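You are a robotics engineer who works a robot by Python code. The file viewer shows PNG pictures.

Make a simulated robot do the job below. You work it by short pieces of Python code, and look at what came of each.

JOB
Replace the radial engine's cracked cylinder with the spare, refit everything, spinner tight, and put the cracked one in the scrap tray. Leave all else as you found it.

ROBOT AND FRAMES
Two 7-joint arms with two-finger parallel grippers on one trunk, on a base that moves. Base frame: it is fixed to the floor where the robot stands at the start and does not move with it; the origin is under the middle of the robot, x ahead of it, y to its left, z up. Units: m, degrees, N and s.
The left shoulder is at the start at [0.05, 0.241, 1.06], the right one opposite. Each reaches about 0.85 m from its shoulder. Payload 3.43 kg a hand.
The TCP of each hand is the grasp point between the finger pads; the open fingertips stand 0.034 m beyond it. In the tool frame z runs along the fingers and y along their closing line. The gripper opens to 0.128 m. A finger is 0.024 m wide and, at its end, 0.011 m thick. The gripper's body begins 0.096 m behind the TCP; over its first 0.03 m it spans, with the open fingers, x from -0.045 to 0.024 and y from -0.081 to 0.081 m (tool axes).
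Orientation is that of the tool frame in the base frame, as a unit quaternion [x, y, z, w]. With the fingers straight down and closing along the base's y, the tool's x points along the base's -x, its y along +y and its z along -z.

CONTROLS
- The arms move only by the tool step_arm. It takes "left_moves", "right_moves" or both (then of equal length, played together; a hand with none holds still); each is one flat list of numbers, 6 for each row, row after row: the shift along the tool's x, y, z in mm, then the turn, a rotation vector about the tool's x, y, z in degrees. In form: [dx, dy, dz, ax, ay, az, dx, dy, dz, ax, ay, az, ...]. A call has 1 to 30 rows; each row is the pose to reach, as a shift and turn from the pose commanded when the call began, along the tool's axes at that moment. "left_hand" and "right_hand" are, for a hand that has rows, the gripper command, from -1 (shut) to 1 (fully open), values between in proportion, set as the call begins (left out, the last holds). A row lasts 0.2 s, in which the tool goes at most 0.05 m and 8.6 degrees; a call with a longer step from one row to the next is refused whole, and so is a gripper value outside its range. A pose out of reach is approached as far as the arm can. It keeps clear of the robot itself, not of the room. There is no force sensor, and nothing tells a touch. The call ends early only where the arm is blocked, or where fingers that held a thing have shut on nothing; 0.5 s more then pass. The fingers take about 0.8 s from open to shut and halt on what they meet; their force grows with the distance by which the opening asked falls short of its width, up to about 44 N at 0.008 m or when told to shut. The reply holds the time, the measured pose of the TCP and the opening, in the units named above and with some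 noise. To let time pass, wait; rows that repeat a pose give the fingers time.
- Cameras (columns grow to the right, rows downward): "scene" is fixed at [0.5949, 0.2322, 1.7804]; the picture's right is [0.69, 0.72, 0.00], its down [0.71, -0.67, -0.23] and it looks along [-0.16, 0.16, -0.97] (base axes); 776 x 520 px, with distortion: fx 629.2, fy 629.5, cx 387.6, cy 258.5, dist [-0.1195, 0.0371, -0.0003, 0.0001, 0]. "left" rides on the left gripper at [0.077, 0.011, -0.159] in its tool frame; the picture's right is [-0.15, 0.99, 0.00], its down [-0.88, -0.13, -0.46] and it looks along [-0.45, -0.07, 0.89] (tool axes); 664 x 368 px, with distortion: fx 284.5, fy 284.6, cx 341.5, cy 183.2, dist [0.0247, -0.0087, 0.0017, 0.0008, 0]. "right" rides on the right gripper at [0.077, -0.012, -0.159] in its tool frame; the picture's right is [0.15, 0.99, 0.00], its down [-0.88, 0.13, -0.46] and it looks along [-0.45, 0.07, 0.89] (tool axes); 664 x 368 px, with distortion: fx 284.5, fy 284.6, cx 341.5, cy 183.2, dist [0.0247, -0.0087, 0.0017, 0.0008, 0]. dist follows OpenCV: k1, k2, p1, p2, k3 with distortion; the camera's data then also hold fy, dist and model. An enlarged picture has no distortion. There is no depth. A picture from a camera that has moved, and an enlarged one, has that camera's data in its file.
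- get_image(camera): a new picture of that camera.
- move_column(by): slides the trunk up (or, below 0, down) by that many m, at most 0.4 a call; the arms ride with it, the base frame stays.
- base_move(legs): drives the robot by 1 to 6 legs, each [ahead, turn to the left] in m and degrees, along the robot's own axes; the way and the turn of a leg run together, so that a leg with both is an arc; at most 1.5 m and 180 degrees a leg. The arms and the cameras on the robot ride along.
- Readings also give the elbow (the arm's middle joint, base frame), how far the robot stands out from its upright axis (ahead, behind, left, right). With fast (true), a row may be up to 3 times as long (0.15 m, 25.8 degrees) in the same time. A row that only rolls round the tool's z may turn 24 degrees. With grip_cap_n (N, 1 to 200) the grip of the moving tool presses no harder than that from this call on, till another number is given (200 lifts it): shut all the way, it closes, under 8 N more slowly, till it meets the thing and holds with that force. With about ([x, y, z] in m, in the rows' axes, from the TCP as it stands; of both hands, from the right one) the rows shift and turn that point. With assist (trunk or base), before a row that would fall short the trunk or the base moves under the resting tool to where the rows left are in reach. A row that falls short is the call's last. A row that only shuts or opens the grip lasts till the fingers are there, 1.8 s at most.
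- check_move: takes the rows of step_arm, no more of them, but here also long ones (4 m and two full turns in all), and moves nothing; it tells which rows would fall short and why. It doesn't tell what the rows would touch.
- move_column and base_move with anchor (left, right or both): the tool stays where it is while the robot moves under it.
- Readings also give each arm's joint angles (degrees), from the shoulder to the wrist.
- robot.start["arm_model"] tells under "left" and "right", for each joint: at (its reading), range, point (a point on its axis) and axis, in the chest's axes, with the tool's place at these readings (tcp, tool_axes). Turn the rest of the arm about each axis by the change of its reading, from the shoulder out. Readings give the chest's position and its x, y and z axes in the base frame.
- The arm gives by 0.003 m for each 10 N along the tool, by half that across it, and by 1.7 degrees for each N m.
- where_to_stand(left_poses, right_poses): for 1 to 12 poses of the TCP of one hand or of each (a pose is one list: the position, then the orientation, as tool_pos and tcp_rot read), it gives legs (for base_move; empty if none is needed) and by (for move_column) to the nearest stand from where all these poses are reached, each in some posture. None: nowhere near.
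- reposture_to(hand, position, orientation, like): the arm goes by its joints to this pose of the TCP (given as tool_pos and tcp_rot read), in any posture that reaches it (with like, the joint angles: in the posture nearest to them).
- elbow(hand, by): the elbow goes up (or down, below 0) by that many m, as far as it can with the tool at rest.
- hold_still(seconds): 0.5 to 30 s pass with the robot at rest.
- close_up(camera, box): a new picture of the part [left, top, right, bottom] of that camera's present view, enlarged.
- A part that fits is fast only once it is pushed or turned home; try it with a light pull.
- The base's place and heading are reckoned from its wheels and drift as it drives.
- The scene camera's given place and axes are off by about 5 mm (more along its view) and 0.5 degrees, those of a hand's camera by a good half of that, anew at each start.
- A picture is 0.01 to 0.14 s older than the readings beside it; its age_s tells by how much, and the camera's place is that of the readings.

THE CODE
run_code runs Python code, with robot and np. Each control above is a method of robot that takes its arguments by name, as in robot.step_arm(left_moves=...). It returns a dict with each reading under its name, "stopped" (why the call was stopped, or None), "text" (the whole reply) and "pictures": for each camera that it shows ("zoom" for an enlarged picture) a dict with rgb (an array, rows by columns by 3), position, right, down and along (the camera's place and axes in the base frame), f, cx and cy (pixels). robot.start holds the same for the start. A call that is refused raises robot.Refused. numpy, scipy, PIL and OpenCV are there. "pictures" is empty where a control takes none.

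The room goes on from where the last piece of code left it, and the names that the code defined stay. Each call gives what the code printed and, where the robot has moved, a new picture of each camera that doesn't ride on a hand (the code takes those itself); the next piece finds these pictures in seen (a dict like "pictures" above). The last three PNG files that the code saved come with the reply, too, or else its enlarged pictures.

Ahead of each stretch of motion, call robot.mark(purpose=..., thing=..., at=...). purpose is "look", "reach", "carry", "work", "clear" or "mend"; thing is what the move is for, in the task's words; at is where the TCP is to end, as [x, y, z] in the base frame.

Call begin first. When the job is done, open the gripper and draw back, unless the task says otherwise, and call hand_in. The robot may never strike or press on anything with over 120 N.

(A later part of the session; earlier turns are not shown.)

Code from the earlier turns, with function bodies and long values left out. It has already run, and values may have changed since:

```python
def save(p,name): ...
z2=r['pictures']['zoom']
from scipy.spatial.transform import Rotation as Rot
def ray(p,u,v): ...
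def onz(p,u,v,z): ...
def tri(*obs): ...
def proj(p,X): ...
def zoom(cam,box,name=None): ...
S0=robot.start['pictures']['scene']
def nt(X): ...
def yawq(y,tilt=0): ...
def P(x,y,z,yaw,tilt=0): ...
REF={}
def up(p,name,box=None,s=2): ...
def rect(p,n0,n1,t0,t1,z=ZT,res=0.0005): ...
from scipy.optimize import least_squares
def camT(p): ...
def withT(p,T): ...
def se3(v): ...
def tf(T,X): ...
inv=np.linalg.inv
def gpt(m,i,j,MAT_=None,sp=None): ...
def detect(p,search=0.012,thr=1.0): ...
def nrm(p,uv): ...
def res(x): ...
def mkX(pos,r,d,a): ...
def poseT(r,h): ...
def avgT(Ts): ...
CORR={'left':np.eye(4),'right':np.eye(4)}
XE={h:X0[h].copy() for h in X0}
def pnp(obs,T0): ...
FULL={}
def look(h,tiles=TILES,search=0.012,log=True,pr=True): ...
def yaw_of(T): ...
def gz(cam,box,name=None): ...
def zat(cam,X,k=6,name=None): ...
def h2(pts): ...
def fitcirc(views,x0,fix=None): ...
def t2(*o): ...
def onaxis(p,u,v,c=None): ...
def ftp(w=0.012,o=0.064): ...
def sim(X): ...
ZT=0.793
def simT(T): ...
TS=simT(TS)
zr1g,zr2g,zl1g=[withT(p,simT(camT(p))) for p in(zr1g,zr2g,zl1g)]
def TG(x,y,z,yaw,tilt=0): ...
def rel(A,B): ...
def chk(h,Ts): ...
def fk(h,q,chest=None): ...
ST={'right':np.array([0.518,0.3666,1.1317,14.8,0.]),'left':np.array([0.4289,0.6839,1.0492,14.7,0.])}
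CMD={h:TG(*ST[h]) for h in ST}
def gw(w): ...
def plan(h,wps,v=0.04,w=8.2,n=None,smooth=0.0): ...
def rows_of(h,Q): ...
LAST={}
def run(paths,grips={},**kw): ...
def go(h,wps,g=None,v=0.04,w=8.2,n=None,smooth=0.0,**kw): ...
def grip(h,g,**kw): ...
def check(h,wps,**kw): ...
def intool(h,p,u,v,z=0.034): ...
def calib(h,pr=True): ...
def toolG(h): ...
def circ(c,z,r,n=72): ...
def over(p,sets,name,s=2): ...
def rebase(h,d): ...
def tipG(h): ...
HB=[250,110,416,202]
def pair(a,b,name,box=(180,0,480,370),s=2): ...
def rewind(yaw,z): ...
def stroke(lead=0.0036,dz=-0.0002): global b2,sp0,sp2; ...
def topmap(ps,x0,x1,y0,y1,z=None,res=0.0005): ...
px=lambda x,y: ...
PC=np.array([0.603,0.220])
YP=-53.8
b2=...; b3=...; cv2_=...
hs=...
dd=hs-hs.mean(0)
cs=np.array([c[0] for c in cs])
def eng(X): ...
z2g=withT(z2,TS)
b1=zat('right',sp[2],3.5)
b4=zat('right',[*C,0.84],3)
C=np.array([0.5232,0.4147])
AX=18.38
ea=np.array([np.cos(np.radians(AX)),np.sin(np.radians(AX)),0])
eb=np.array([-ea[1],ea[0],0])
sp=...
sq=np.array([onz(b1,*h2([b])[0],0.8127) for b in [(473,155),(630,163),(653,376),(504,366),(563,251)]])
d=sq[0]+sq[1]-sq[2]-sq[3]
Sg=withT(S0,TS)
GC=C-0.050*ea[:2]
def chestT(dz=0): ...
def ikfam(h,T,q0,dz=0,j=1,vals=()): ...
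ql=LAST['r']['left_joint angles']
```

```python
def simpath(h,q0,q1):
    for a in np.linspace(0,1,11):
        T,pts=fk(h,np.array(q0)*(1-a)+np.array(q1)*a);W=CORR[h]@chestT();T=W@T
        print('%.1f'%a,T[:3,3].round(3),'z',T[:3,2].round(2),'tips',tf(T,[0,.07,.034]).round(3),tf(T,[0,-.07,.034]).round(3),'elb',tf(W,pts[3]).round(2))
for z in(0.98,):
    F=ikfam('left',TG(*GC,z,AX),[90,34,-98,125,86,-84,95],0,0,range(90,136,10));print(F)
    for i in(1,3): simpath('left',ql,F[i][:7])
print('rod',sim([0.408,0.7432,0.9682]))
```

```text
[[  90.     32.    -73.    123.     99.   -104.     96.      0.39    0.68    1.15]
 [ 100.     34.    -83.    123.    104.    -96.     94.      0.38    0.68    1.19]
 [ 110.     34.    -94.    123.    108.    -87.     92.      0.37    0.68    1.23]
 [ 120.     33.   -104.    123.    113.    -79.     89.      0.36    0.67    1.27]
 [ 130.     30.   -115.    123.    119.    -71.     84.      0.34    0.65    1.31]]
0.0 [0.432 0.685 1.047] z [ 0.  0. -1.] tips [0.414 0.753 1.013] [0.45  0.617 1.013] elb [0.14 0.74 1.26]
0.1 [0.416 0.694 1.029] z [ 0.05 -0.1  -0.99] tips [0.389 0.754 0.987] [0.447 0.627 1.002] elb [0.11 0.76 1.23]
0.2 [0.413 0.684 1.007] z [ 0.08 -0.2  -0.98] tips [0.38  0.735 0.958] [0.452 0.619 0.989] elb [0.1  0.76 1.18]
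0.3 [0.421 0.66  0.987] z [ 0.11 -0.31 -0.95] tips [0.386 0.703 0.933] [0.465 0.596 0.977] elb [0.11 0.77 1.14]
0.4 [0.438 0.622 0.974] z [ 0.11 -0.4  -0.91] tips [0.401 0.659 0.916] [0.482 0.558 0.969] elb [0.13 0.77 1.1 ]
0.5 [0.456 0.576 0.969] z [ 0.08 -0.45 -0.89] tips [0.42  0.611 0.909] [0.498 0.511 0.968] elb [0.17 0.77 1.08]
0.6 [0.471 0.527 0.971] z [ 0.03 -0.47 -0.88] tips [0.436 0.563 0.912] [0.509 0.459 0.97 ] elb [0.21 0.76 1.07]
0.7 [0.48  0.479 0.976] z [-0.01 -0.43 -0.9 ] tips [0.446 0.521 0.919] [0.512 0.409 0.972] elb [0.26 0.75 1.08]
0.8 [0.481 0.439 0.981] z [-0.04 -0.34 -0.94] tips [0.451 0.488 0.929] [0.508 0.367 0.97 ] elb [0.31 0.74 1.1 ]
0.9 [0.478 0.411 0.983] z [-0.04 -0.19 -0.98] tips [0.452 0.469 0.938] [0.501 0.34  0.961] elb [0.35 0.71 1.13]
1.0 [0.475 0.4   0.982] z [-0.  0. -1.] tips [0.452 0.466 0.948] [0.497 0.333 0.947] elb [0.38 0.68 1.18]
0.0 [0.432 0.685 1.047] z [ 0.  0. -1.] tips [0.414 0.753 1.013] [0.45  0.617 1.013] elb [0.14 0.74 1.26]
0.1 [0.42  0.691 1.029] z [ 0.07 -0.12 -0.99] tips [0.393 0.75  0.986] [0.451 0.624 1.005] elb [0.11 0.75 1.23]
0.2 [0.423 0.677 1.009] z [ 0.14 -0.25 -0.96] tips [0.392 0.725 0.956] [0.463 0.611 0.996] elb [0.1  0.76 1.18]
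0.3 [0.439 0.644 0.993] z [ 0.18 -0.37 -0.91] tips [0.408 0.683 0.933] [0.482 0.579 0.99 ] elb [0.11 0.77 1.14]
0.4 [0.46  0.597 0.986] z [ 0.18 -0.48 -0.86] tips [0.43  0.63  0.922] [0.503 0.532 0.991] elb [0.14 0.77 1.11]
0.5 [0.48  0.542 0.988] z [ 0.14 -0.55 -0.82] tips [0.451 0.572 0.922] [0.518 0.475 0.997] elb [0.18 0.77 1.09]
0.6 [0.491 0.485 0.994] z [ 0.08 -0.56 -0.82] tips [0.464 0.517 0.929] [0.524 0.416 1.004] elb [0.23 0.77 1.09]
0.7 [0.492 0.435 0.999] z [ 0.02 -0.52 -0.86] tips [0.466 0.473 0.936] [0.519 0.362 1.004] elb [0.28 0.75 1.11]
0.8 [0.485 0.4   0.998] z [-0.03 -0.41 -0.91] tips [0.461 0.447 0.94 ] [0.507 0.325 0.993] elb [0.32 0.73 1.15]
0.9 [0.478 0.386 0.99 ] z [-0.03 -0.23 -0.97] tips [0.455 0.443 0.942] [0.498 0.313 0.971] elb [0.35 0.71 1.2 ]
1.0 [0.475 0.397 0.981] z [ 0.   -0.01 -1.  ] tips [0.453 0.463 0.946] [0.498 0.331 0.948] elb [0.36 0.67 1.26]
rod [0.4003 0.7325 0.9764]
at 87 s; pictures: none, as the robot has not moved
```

```python
SA=131.7;sa=np.array([np.cos(np.radians(SA)),np.sin(np.radians(SA))]);SH=np.array([0.5135,0.2044])
GS=SH-0.027*sa;YS=SA-180;off=np.array([0.0005,0.0006])
robot.mark(purpose='clear',thing='engine front cover',at=[float(PC[0]),float(PC[1]),0.875])
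grip('right',gw(0.042))
look('right',search=0.005,log=False);COV_T=toolG('right').copy()
cv3=gz('right',HB);pair(cv2_,cv3,'a.png')
wr=[[*PC,0.872,YP],[*(GS+off),0.872,YS],[*(GS+off),0.8305,YS]];vr=[0.02,0.03,0.013]
wl=[[0.465,0.48,1.045,AX]]
Qr=plan('right',wr,v=vr,smooth=1.0);Ql=plan('left',wl,n=len(Qr))
t_=robot.check_move(left_moves=rows_of('left',Ql),right_moves=rows_of('right',Qr))['text'];print(len(Qr),t_)
if 'short' not in t_:
    robot.mark(purpose='reach',thing='spare cylinder (right hand) and cracked cylinder (left hand)',at=[float(GS[0]),float(GS[1]),0.837])
    run({'right':Qr,'left':Ql},{'left':gw(0.042)})
    look('right',search=0.005);print(tipG('right'),GS)
    look('left',search=0.008);print(tipG('left'))
    b1=zat('right',[*GS,0.81],3.5);up(b1,'b.png')
    save(FULL['left'],'c.png')
    ql=LAST['r']['left_joint angles']
    F=ikfam('left',TG(*GC,1.0,AX),[90,34,-98,125,86,-84,95],0,0,range(90,136,10));print(F)
    for i in(1,2): simpath('left',ql,F[i][:7])
```

```text
right t 88.1 cmd [  0.603    0.22     0.8395 -53.8      0.    ] rep-cmd mm [-3.1 -1.5  7.2] dyaw -0.10 z [ 0.0018 -0.0009] w 0.0423 q [97.5, 29.9, -109.5, 108.2, -88.7, 73.3, -34.6]
right pts 21 / 21 err 0.24 tool in G [0.602  0.2195 0.8401] yaw -53.88 z-axis [ 0.0043 -0.0006 -1.    ] rep [0.6018 0.2207 0.8478]
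9 every row is in reach
right t 90.4 cmd [  0.532    0.1848   0.8305 -48.3      0.    ] rep-cmd mm [-2.5 -1.   6.6] dyaw -0.11 z [0.0026 0.001 ] w 0.0423 q [96.9, 35.6, -111.5, 125.4, -95.7, 72.6, -27.3]
left t 90.4 cmd [ 0.465  0.48   1.045 18.38   0.   ] rep-cmd mm [-3.2 -1.   6.7] dyaw -0.32 z [0.0033 0.0046] w 0.0424 q [-32.4, 138.3, 54.0, 121.6, 128.4, -77.8, 65.5]
right pts 14 / 14 err 0.13 tool in G [0.5311 0.1844 0.8303] yaw -48.48 z-axis [ 0.0023  0.002  -1.    ] rep [0.5294 0.1839 0.8384]
[0.5312 0.1844 0.7963] [0.5315 0.1842]
left pts 103 / 103 err 0.23 tool in G [0.4639 0.4799 1.0455] yaw 18.03 z-axis [ 0.0037  0.0014 -1.    ] rep [0.4621 0.4794 1.0531]
[0.464  0.48   1.0115]
[[  90.     31.    -69.    121.    101.   -108.     96.      0.39    0.67    1.15]
 [ 100.     34.    -80.    121.    106.    -99.     94.      0.38    0.68    1.19]
 [ 110.     34.    -90.    121.    110.    -91.     91.      0.37    0.68    1.23]
 [ 120.     34.   -101.    121.    115.    -83.     88.      0.35    0.67    1.27]
 [ 130.     31.   -111.    121.    120.    -75.     83.      0.33    0.65    1.31]]
0.0 [0.464 0.479 1.044] z [ 0.  0. -1.] tips [0.442 0.546 1.01 ] [0.486 0.413 1.01 ] elb [0.25 0.69 1.33]
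0.1 [0.458 0.552 1.064] z [ 0.08 -0.01 -1.  ] tips [0.422 0.61  1.027] [0.499 0.494 1.034] elb [0.18 0.71 1.32]
0.2 [0.441 0.602 1.068] z [ 0.15 -0.08 -0.99] tips [0.397 0.648 1.023] [0.496 0.551 1.045] elb [0.13 0.73 1.28]
0.3 [0.428 0.625 1.056] z [ 0.2  -0.18 -0.96] tips [0.38  0.658 1.004] [0.49  0.58  1.042] elb [0.1  0.75 1.23]
0.4 [0.428 0.621 1.036] z [ 0.22 -0.3  -0.93] tips [0.379 0.644 0.98 ] [0.492 0.578 1.029] elb [0.09 0.76 1.17]
0.5 [0.439 0.594 1.017] z [ 0.21 -0.42 -0.88] tips [0.39  0.612 0.959] [0.502 0.548 1.016] elb [0.12 0.77 1.12]
0.6 [0.455 0.551 1.007] z [ 0.16 -0.5  -0.85] tips [0.408 0.569 0.948] [0.513 0.499 1.008] elb [0.16 0.77 1.09]
0.7 [0.469 0.5   1.004] z [ 0.07 -0.51 -0.86] tips [0.424 0.525 0.946] [0.519 0.44  1.004] elb [0.22 0.76 1.08]
0.8 [0.475 0.451 1.004] z [-0.01 -0.43 -0.9 ] tips [0.435 0.488 0.949] [0.515 0.384 0.998] elb [0.28 0.75 1.09]
0.9 [0.475 0.416 1.002] z [-0.04 -0.26 -0.97] tips [0.443 0.468 0.954] [0.505 0.346 0.984] elb [0.34 0.72 1.13]
1.0 [0.476 0.402 0.999] z [-0.01 -0.   -1.  ] tips [0.452 0.467 0.965] [0.499 0.336 0.965] elb [0.38 0.68 1.18]
0.0 [0.464 0.479 1.044] z [ 0.  0. -1.] tips [0.442 0.546 1.01 ] [0.486 0.413 1.01 ] elb [0.25 0.69 1.33]
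0.1 [0.459 0.552 1.066] z [ 0.09 -0.02 -1.  ] tips [0.423 0.61  1.027] [0.501 0.494 1.037] elb [0.18 0.71 1.32]
0.2 [0.444 0.601 1.07 ] z [ 0.17 -0.09 -0.98] tips [0.4   0.646 1.024] [0.499 0.55  1.05 ] elb [0.12 0.73 1.28]
0.3 [0.433 0.621 1.059] z [ 0.23 -0.21 -0.95] tips [0.387 0.653 1.005] [0.496 0.576 1.049] elb [0.09 0.75 1.23]
0.4 [0.436 0.613 1.041] z [ 0.27 -0.34 -0.9 ] tips [0.39  0.634 0.982] [0.5   0.569 1.04 ] elb [0.09 0.76 1.17]
0.5 [0.45  0.582 1.027] z [ 0.26 -0.47 -0.85] tips [0.406 0.597 0.965] [0.512 0.535 1.031] elb [0.12 0.77 1.12]
0.6 [0.467 0.533 1.02 ] z [ 0.19 -0.55 -0.81] tips [0.424 0.549 0.957] [0.523 0.48  1.027] elb [0.17 0.77 1.09]
0.7 [0.478 0.478 1.019] z [ 0.1  -0.56 -0.83] tips [0.438 0.502 0.957] [0.525 0.417 1.025] elb [0.23 0.76 1.09]
0.8 [0.48  0.43  1.017] z [ 0.01 -0.47 -0.88] tips [0.444 0.467 0.958] [0.517 0.361 1.015] elb [0.29 0.75 1.11]
0.9 [0.477 0.4   1.01 ] z [-0.03 -0.28 -0.96] tips [0.448 0.452 0.96 ] [0.504 0.329 0.994] elb [0.34 0.72 1.16]
1.0 [0.477 0.398 1.001] z [-0. -0. -1.] tips [0.455 0.464 0.967] [0.499 0.331 0.967] elb [0.37 0.68 1.23]
at 90 s; pictures: scene, a.png, b.png, c.png
```

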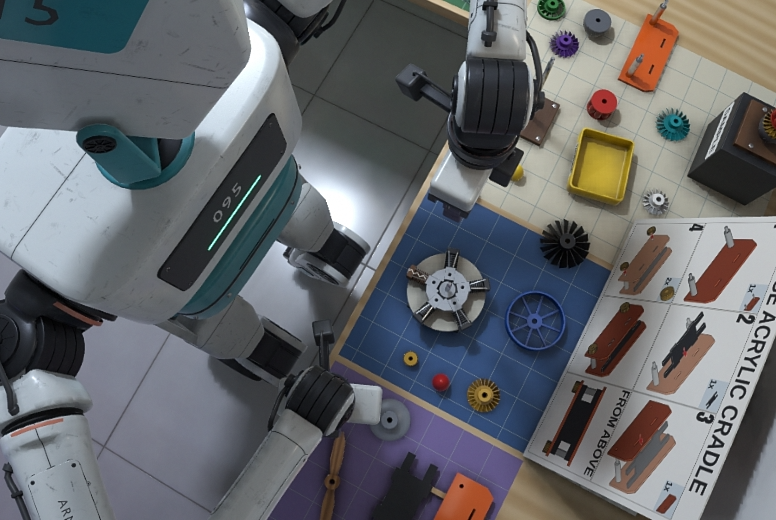

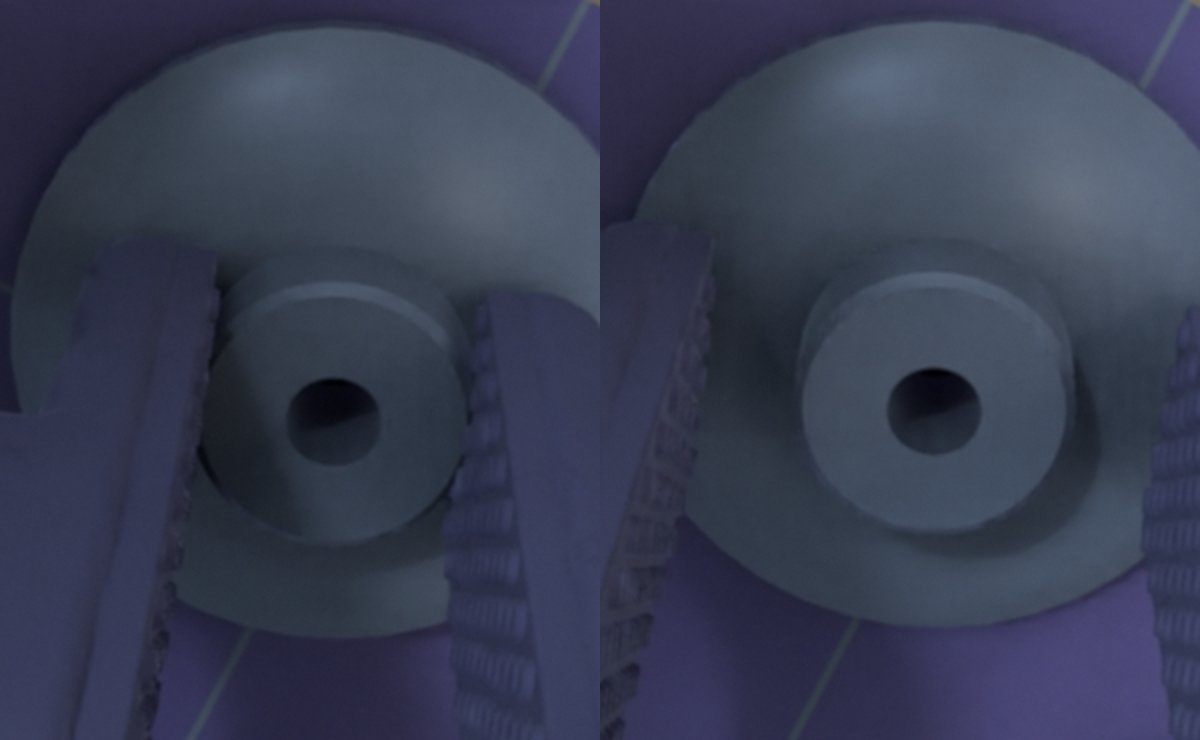

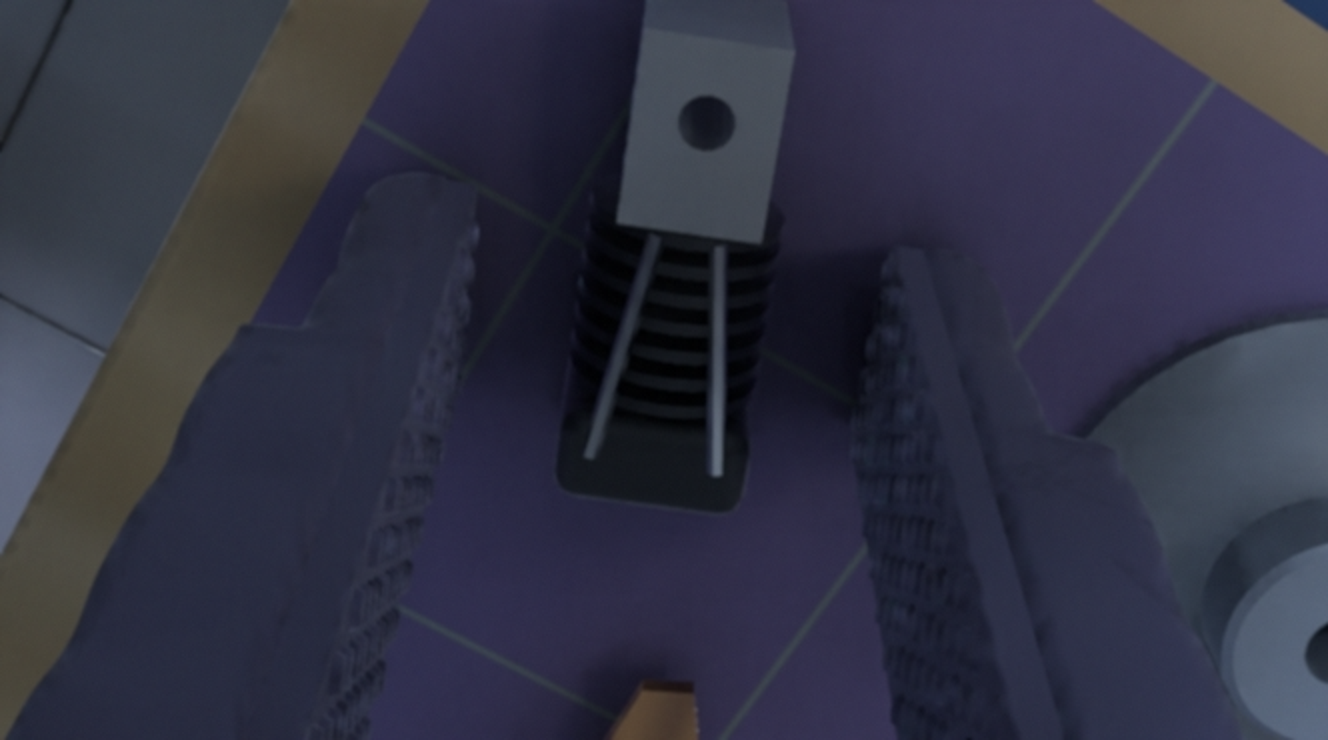

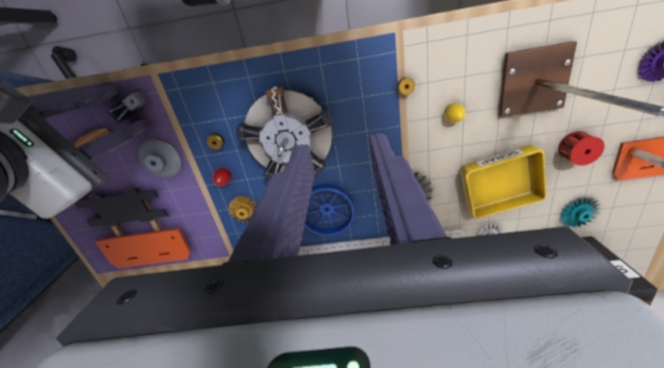

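```python
calib('right');calib('left')
SPARE_OPEN=b1
F=ikfam('left',TG(*GC,0.985,AX),[90,34,-98,125,86,-84,95],0,0,[105]);print(F)
Tt=inv(CORR['left'])@TG(*GC,0.985,AX)
robot.mark(purpose='reach',thing='cracked cylinder',at=[float(GC[0]),float(GC[1]),0.867])
r=robot.reposture_to(hand='left',position=[float(v) for v in Tt[:3,3]],orientation=[float(v) for v in Rot.from_matrix(Tt[:3,:3]).as_quat()],like=[float(v) for v in F[0][:7]]);LAST['r']=r
print(r['text'])
ST['left']=np.array([*GC,0.985,AX,0]);CMD['left']=TG(*ST['left'])
look('left',search=0.008);print(tipG('left'),GC)
b2=zat('left',[*GC,0.84],3);up(b2,'b.png')
```

```text
[ 0.0035  0.0041 -0.0063 -0.0013  0.0006 -0.0063  0.0006  0.0018 -0.0076 -0.0025  0.0115  0.0008] 0.6754024716076709
G-cmd [-0.1  0.3  0.3] G-rep [ 2.7  1.2 -6.7] z [-0.0018  0.0021] yaw 14.52 14.80
G-cmd [ 0.  -0.2 -0.1] G-rep [ 2.2  0.8 -8.1] z [-0.0049 -0.0031] yaw 139.94 140.00
G-cmd [ 0.5 -0.3 -0.2] G-rep [ 2.2  0.9 -7.4] z [-0.0073 -0.0024] yaw 114.68 115.00
G-cmd [ 0.1 -0.4 -0.5] G-rep [ 2.5  2.3 -7.4] z [-0.0068 -0.0023] yaw 114.60 115.00
G-cmd [-0.3 -0.4 -0.1] G-rep [ 0.9 -1.  -8. ] z [0.0005 0.0055] yaw -0.27 -0.00
G-cmd [ 0.1 -0.1 -0.1] G-rep [ 1.   0.3 -7.6] z [ 0.0034 -0.0028] yaw -53.98 -53.80
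G-cmd [0.3 0.2 0.6] G-rep [ 0.2  0.3 -9.1] z [ 0.0036 -0.0023] yaw -54.02 -53.80
G-cmd [-1.2 -1.3 -0.1] G-rep [-0.4  0.1 -7.2] z [ 0.003  -0.0015] yaw -54.00 -53.80
G-cmd [ 0.9 -0.6 -0.2] G-rep [ 1.8  0.1 -6.7] z [ 0.0034 -0.0029] yaw -54.00 -53.80
G-cmd [ 0.6  0.3 -0.3] G-rep [ 1.8  1.2 -7.6] z [ 0.0033 -0.0024] yaw -54.00 -53.80
G-cmd [-0.9 -0.4  0.8] G-rep [ 0.3 -1.1 -7.6] z [ 0.004 -0.001] yaw -53.97 -53.80
G-cmd [-0.8 -0.4 -0.1] G-rep [ 1.7  0.6 -8.1] z [0.002  0.0014] yaw -48.57 -48.30
[-0.0024  0.0004  0.0004  0.0025 -0.004   0.0027  0.002   0.0014 -0.0074 -0.      0.0111  0.0008] 0.5864514430856984
G-cmd [ 0. -0. -0.] G-rep [ 2.2  2.2 -7.3] z [ 0.0016 -0.0018] yaw 14.72 14.70
G-cmd [-1.1 -0.1  0.5] G-rep [ 1.8  0.5 -7.6] z [0.0037 0.0017] yaw 18.04 18.38
[[105.    35.   -88.   122.   106.   -92.    92.     0.37   0.68   1.21]]
time_s: 97.0
left_tool_pos: [0.4744, 0.3972, 0.9929]
left_tcp_rot: [-0.16, 0.987, -0.001, -0.002]
left_width: 0.0424
left_joint angles: [103.7, 34.1, -86.2, 122.2, 105.9, -93.5, 92.8]
left_elbow: [0.3736, 0.6795, 1.205]
right_tool_pos: [0.5299, 0.1838, 0.8372]
right_tcp_rot: [0.41, 0.912, 0.001, 0.001]
right_width: 0.0423
right_joint angles: [97.6, 35.4, -112.1, 125.5, -95.4, 72.0, -27.3]
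right_elbow: [0.58, -0.0985, 1.1694]
trunk travel left (down, up): [-0.311, 0.09]
robot x, y, heading: [0.1735, 0.2165, 14.3]
stands out: [0.403, 0.28, 0.457, 0.473]
chest position: [0.1767, 0.2162, 1.1399]
chest axes: [[0.9677, 0.2522, -0.0001], [-0.2522, 0.9677, 0.0001], [0.0001, -0.0001, 1.0]]
left pts 58 / 58 err 0.19 tool in G [0.4758 0.3981 0.9864] yaw 18.45 z-axis [-0.0014 -0.004  -1.    ] rep [0.4745 0.3965 0.9948]
[0.4757 0.3979 0.9524] [0.4758 0.3989]
at 97 s; pictures: scene, b.png
```

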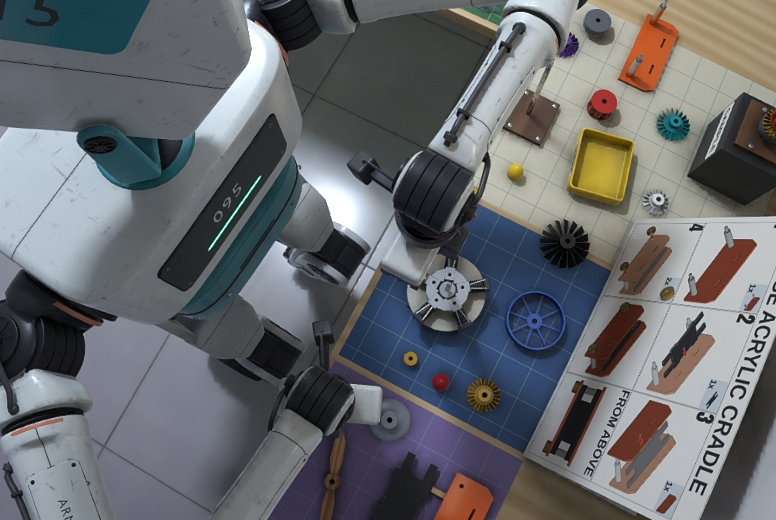

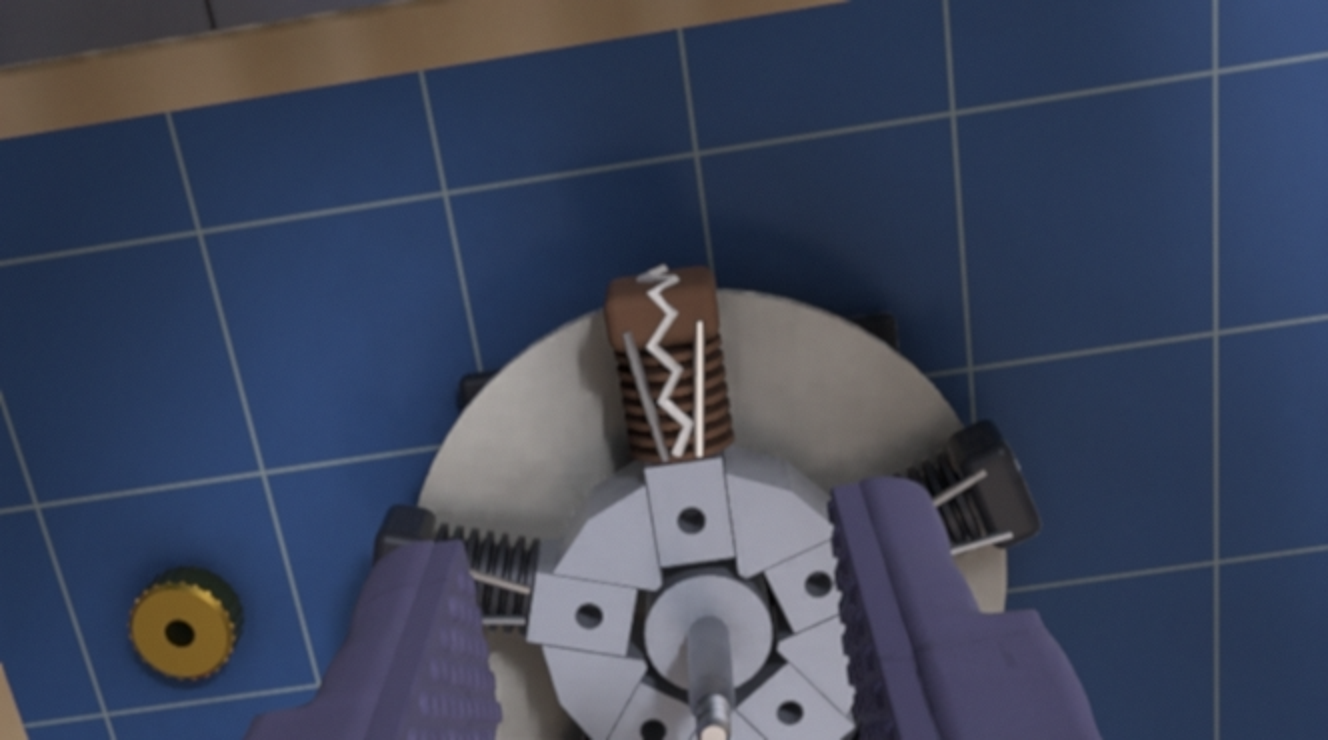

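```python
rebase('left',np.array([0,-0.8,1.0])/1000)
wp=[[*GC,0.89,AX],[*GC,0.8605,AX]];vv=[0.03,0.012]
n_,t_=check('left',wp,v=vv,smooth=1.0);print(n_,t_)
if 'short' not in t_:
    go('left',wp,v=vv,smooth=1.0)
    look('left',search=0.005);print(tipG('left'),eng(tipG('left')),LAST['r']['left_elbow'])
    b2=zat('left',[*GC,0.84],3);up(b2,'b.png')
```

```text
7 every row is in reach
left t 98.6 cmd [ 0.4758  0.3989  0.8605 18.38    0.    ] rep-cmd mm [-2.9 -0.1  6.9] dyaw 0.15 z [-0.0039 -0.0006] w 0.0424 q [90.6, 34.1, -98.3, 124.5, 86.0, -83.1, 94.4]
left pts 38 / 38 err 0.16 tool in G [0.4751 0.3993 0.8611] yaw 18.46 z-axis [-0.0019 -0.0033 -1.    ] rep [0.4738 0.3973 0.8697]
[0.4751 0.3991 0.8271] [-0.0506  0.0004  0.8271] [0.3801, 0.6809, 1.1403]
at 99 s; pictures: scene, b.png
```

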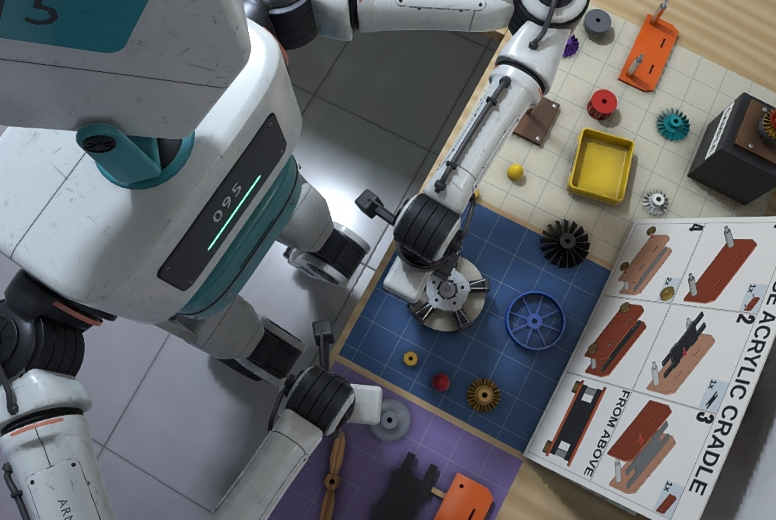

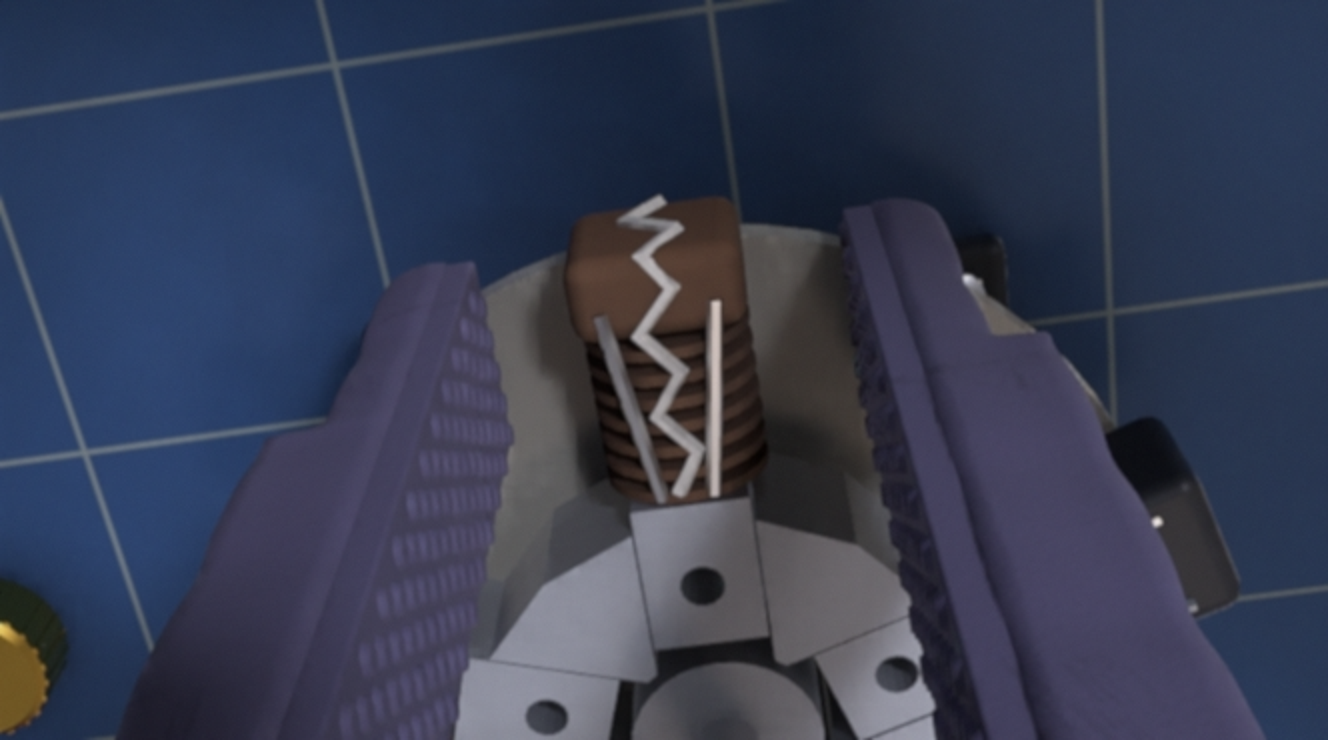

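```python
HL=[250,115,416,207];HS=[255,85,421,177]
run({'right':ST['right'][None].copy(),'left':ST['left'][None].copy()},{'right':-1,'left':-1})
c0=gz('left',HL)
look('right',search=0.005,log=False);s0=gz('right',HS);SP_T0=toolG('right').copy()
robot.mark(purpose='work',thing='cracked cylinder',at=[float(GC[0]),float(GC[1]),0.90])
go('left',[[*GC,0.893,AX]],v=0.006)
look('left',search=0.005);print(eng(tipG('left')))
c1=gz('left',HL);pair(c0,c1,'a.png');up(s0,'c.png')
b2=zat('left',[*C,0.84],2.5);up(b2,'b.png')
```

```text
right t 99.4 cmd [  0.532    0.1848   0.8305 -48.3      0.    ] rep-cmd mm [-2.3 -0.9  6.3] dyaw -0.11 z [0.0026 0.001 ] w 0.0188 q [97.4, 35.4, -112.2, 125.4, -95.6, 71.9, -27.2]
left t 99.4 cmd [ 0.4758  0.3989  0.8605 18.38    0.    ] rep-cmd mm [-2.9 -0.1  7. ] dyaw 0.15 z [-0.0017 -0.0023] w 0.019 q [90.6, 34.2, -98.3, 124.6, 86.0, -83.1, 94.5]
right pts 14 / 14 err 0.14 tool in G [0.5313 0.1846 0.83  ] yaw -48.57 z-axis [ 0.0022  0.002  -1.    ] rep [0.5296 0.184  0.8381]
left t 101.1 cmd [ 0.4758  0.3989  0.893  18.38    0.    ] rep-cmd mm [-1.3  1.3  6. ] dyaw 0.15 z [-0.0017 -0.0023] w 0.019 q [93.7, 34.6, -94.9, 124.9, 91.0, -85.9, 94.0]
left pts 57 / 57 err 0.16 tool in G [0.4759 0.3999 0.8931] yaw 18.48 z-axis [-0.0011 -0.0038 -1.    ] rep [0.474  0.3975 0.901 ]
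[-0.0497  0.0008  0.8591]
at 101 s; pictures: scene, a.png, c.png, b.png
```

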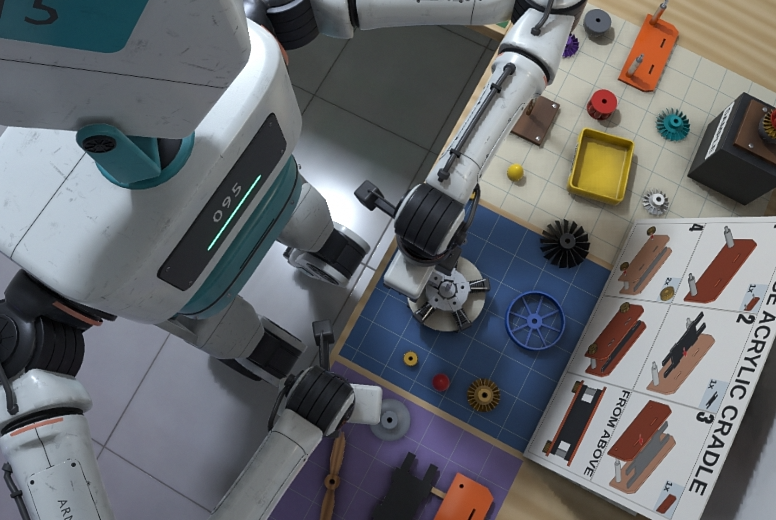

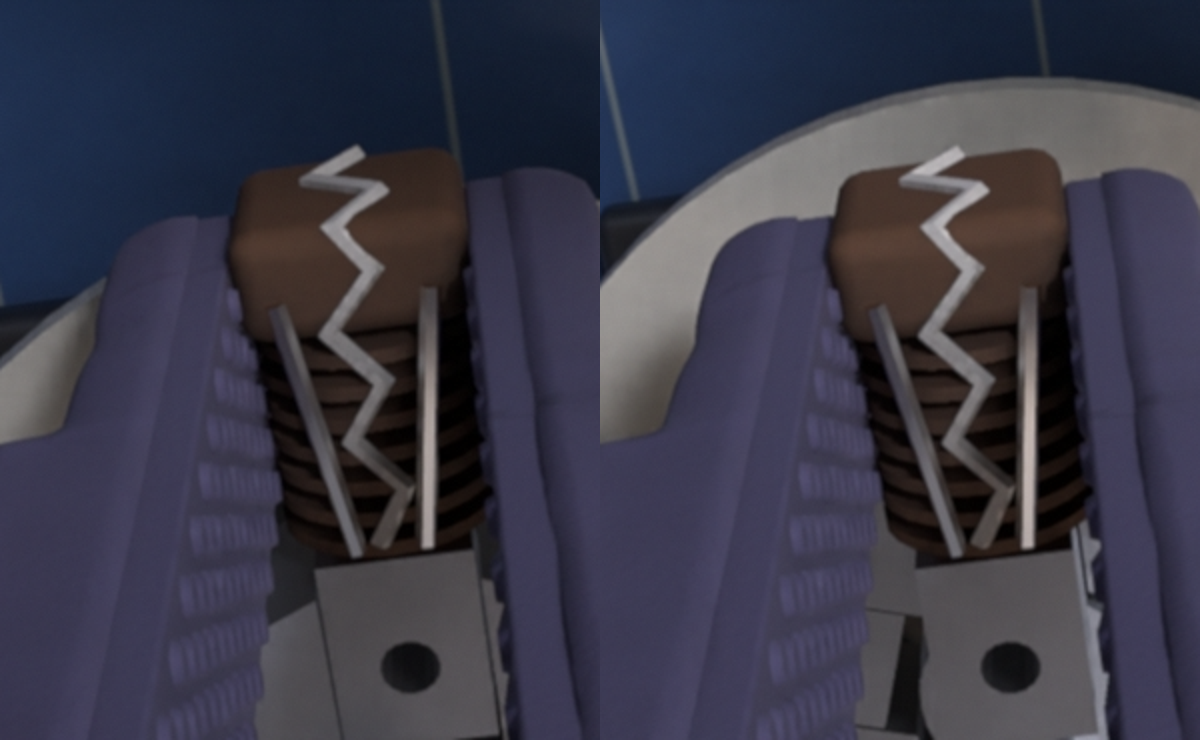

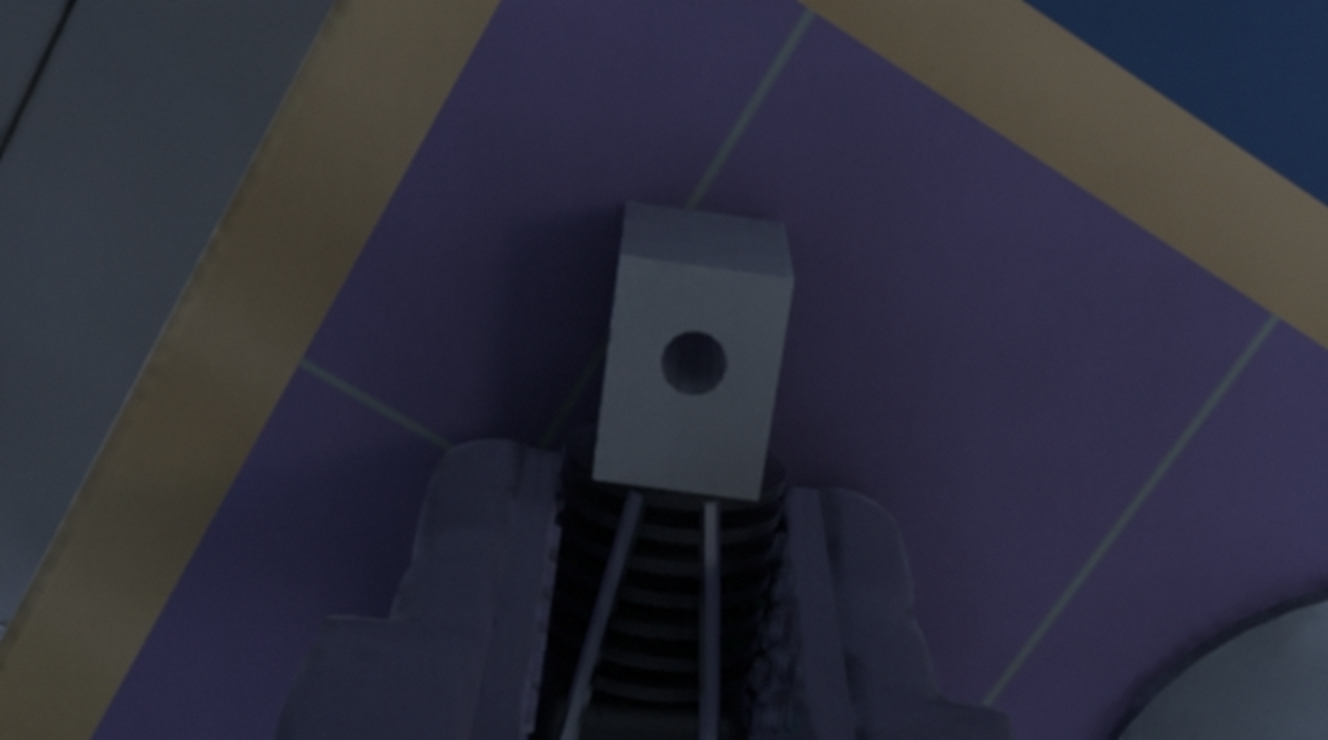

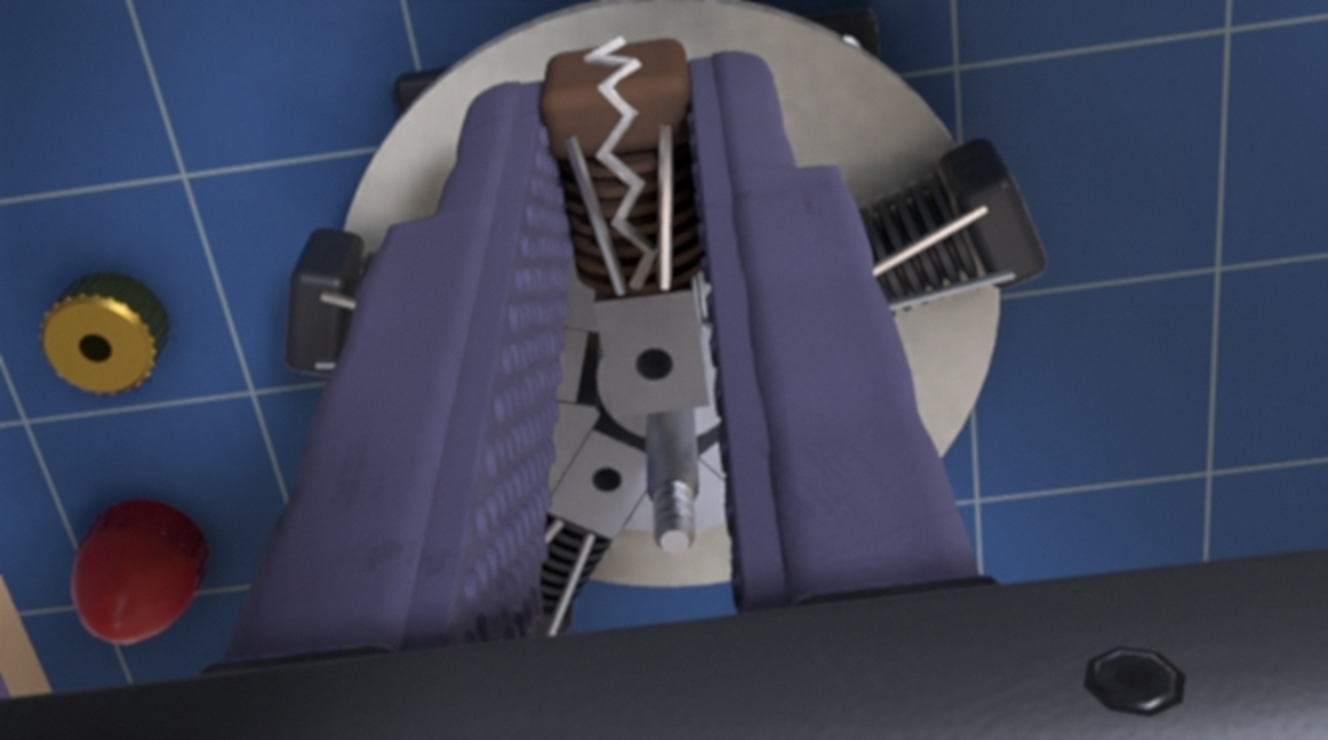

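```python
top=np.array([onz(s0,*uv,0.8127) for uv in h2([(619,253),(794,274),(758,502),(593,480),(694,363)])]);bot=np.array([onz(s0,*uv,ZT) for uv in h2([(626,202),(784,221)])])
topT=tf(inv(SP_T0),top);botT=tf(inv(SP_T0),bot);print(topT*1000,botT*1000)
d=topT[0]+topT[1]-topT[2]-topT[3];print(np.degrees(np.arctan2(d[1],d[0])));d=topT[1]+topT[2]-topT[0]-topT[3];print(np.degrees(np.arctan2(d[1],d[0]))-90)
YI=AX-180
WL=[0.482,0.665,0.97,10]
wr=[[*ST['right'][:2],0.86,YS],[0.505,0.28,0.905,-105],[*GC,0.905,YI],[*GC,0.886,YI]];vr=[0.012,0.03,0.03,0.008]
wl=[[GC[0]-0.003,GC[1]+0.004,0.945,AX],WL]
Qr=plan('right',wr,v=vr,smooth=1.0);Ql=plan('left',wl,v=[0.022,0.03],smooth=1.0);print(len(Qr),len(Ql))
Ql=np.vstack([Ql,np.repeat(Ql[-1:],len(Qr)-len(Ql),0)])
t_=robot.check_move(left_moves=rows_of('left',Ql),right_moves=rows_of('right',Qr))['text'];print(len(Qr),t_)
if 'short' not in t_:
    robot.mark(purpose='carry',thing='spare cylinder (right hand); cracked cylinder aside (left hand)',at=[float(GC[0]),float(GC[1]),0.867])
    run({'right':Qr,'left':Ql})
    look('right',search=0.005);print(eng(tipG('right')))
    look('left',search=0.008)
    s1=gz('right',HS);pair(s0,s1,'a.png',box=(200,20,500,320))
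    print(np.array([eng(x) for x in tf(toolG('right'),np.vstack([topT,botT]))]))
    b2=zat('left',[*(C-0.025*ea[:2]),0.848],6);up(b2,'b.png')
    b1=zat('right',[*(C-0.02*ea[:2]),0.848],6);up(b1,'c.png')
```

```text
[[34.8766 -7.7399 17.3271]
 [35.3328  6.4466 17.3698]
 [15.7447  6.7787 17.3695]
 [15.5712 -7.2679 17.3272]
 [26.8351 -0.4056 17.3486]] [[34.5264 -7.6585 37.0274]
 [34.9922  6.3821 37.0697]]
-1.1844121416905236
-1.2776763320723319
20 13
20 every row is in reach
right t 105.4 cmd [   0.4758    0.3989    0.886  -161.62      0.    ] rep-cmd mm [-3.4  0.1  4.9] dyaw -0.19 z [-0.0006  0.004 ] w 0.0188 q [103.4, -6.0, -104.0, 94.4, -77.3, 73.7, 93.2]
left t 105.4 cmd [ 0.482  0.665  0.97  10.     0.   ] rep-cmd mm [-1.9 -2.   6.5] dyaw 0.10 z [0. 0.] w 0.019 q [99.0, 71.2, -87.0, 110.1, 96.8, -99.8, 35.1]
right pts 38 / 38 err 0.14 tool in G [0.4753 0.3995 0.8851] yaw -161.84 z-axis [-0.0002  0.0027 -1.    ] rep [0.4742 0.3989 0.8911]
[-0.0502  0.0008  0.8511]
left pts 72 / 72 err 0.22 tool in G [0.4826 0.6646 0.9703] yaw 10.12 z-axis [ 0.0004 -0.0023 -1.    ] rep [0.4799 0.6627 0.9778]
[[-0.0153  0.0084  0.8678]
 [-0.0149 -0.0058  0.8677]
 [-0.0345 -0.0061  0.8677]
 [-0.0346  0.008   0.8678]
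 [-0.0233  0.0011  0.8678]
 [-0.0156  0.0083  0.8481]
 [-0.0152 -0.0057  0.848 ]]
at 105 s; pictures: scene, a.png, b.png, c.png
```

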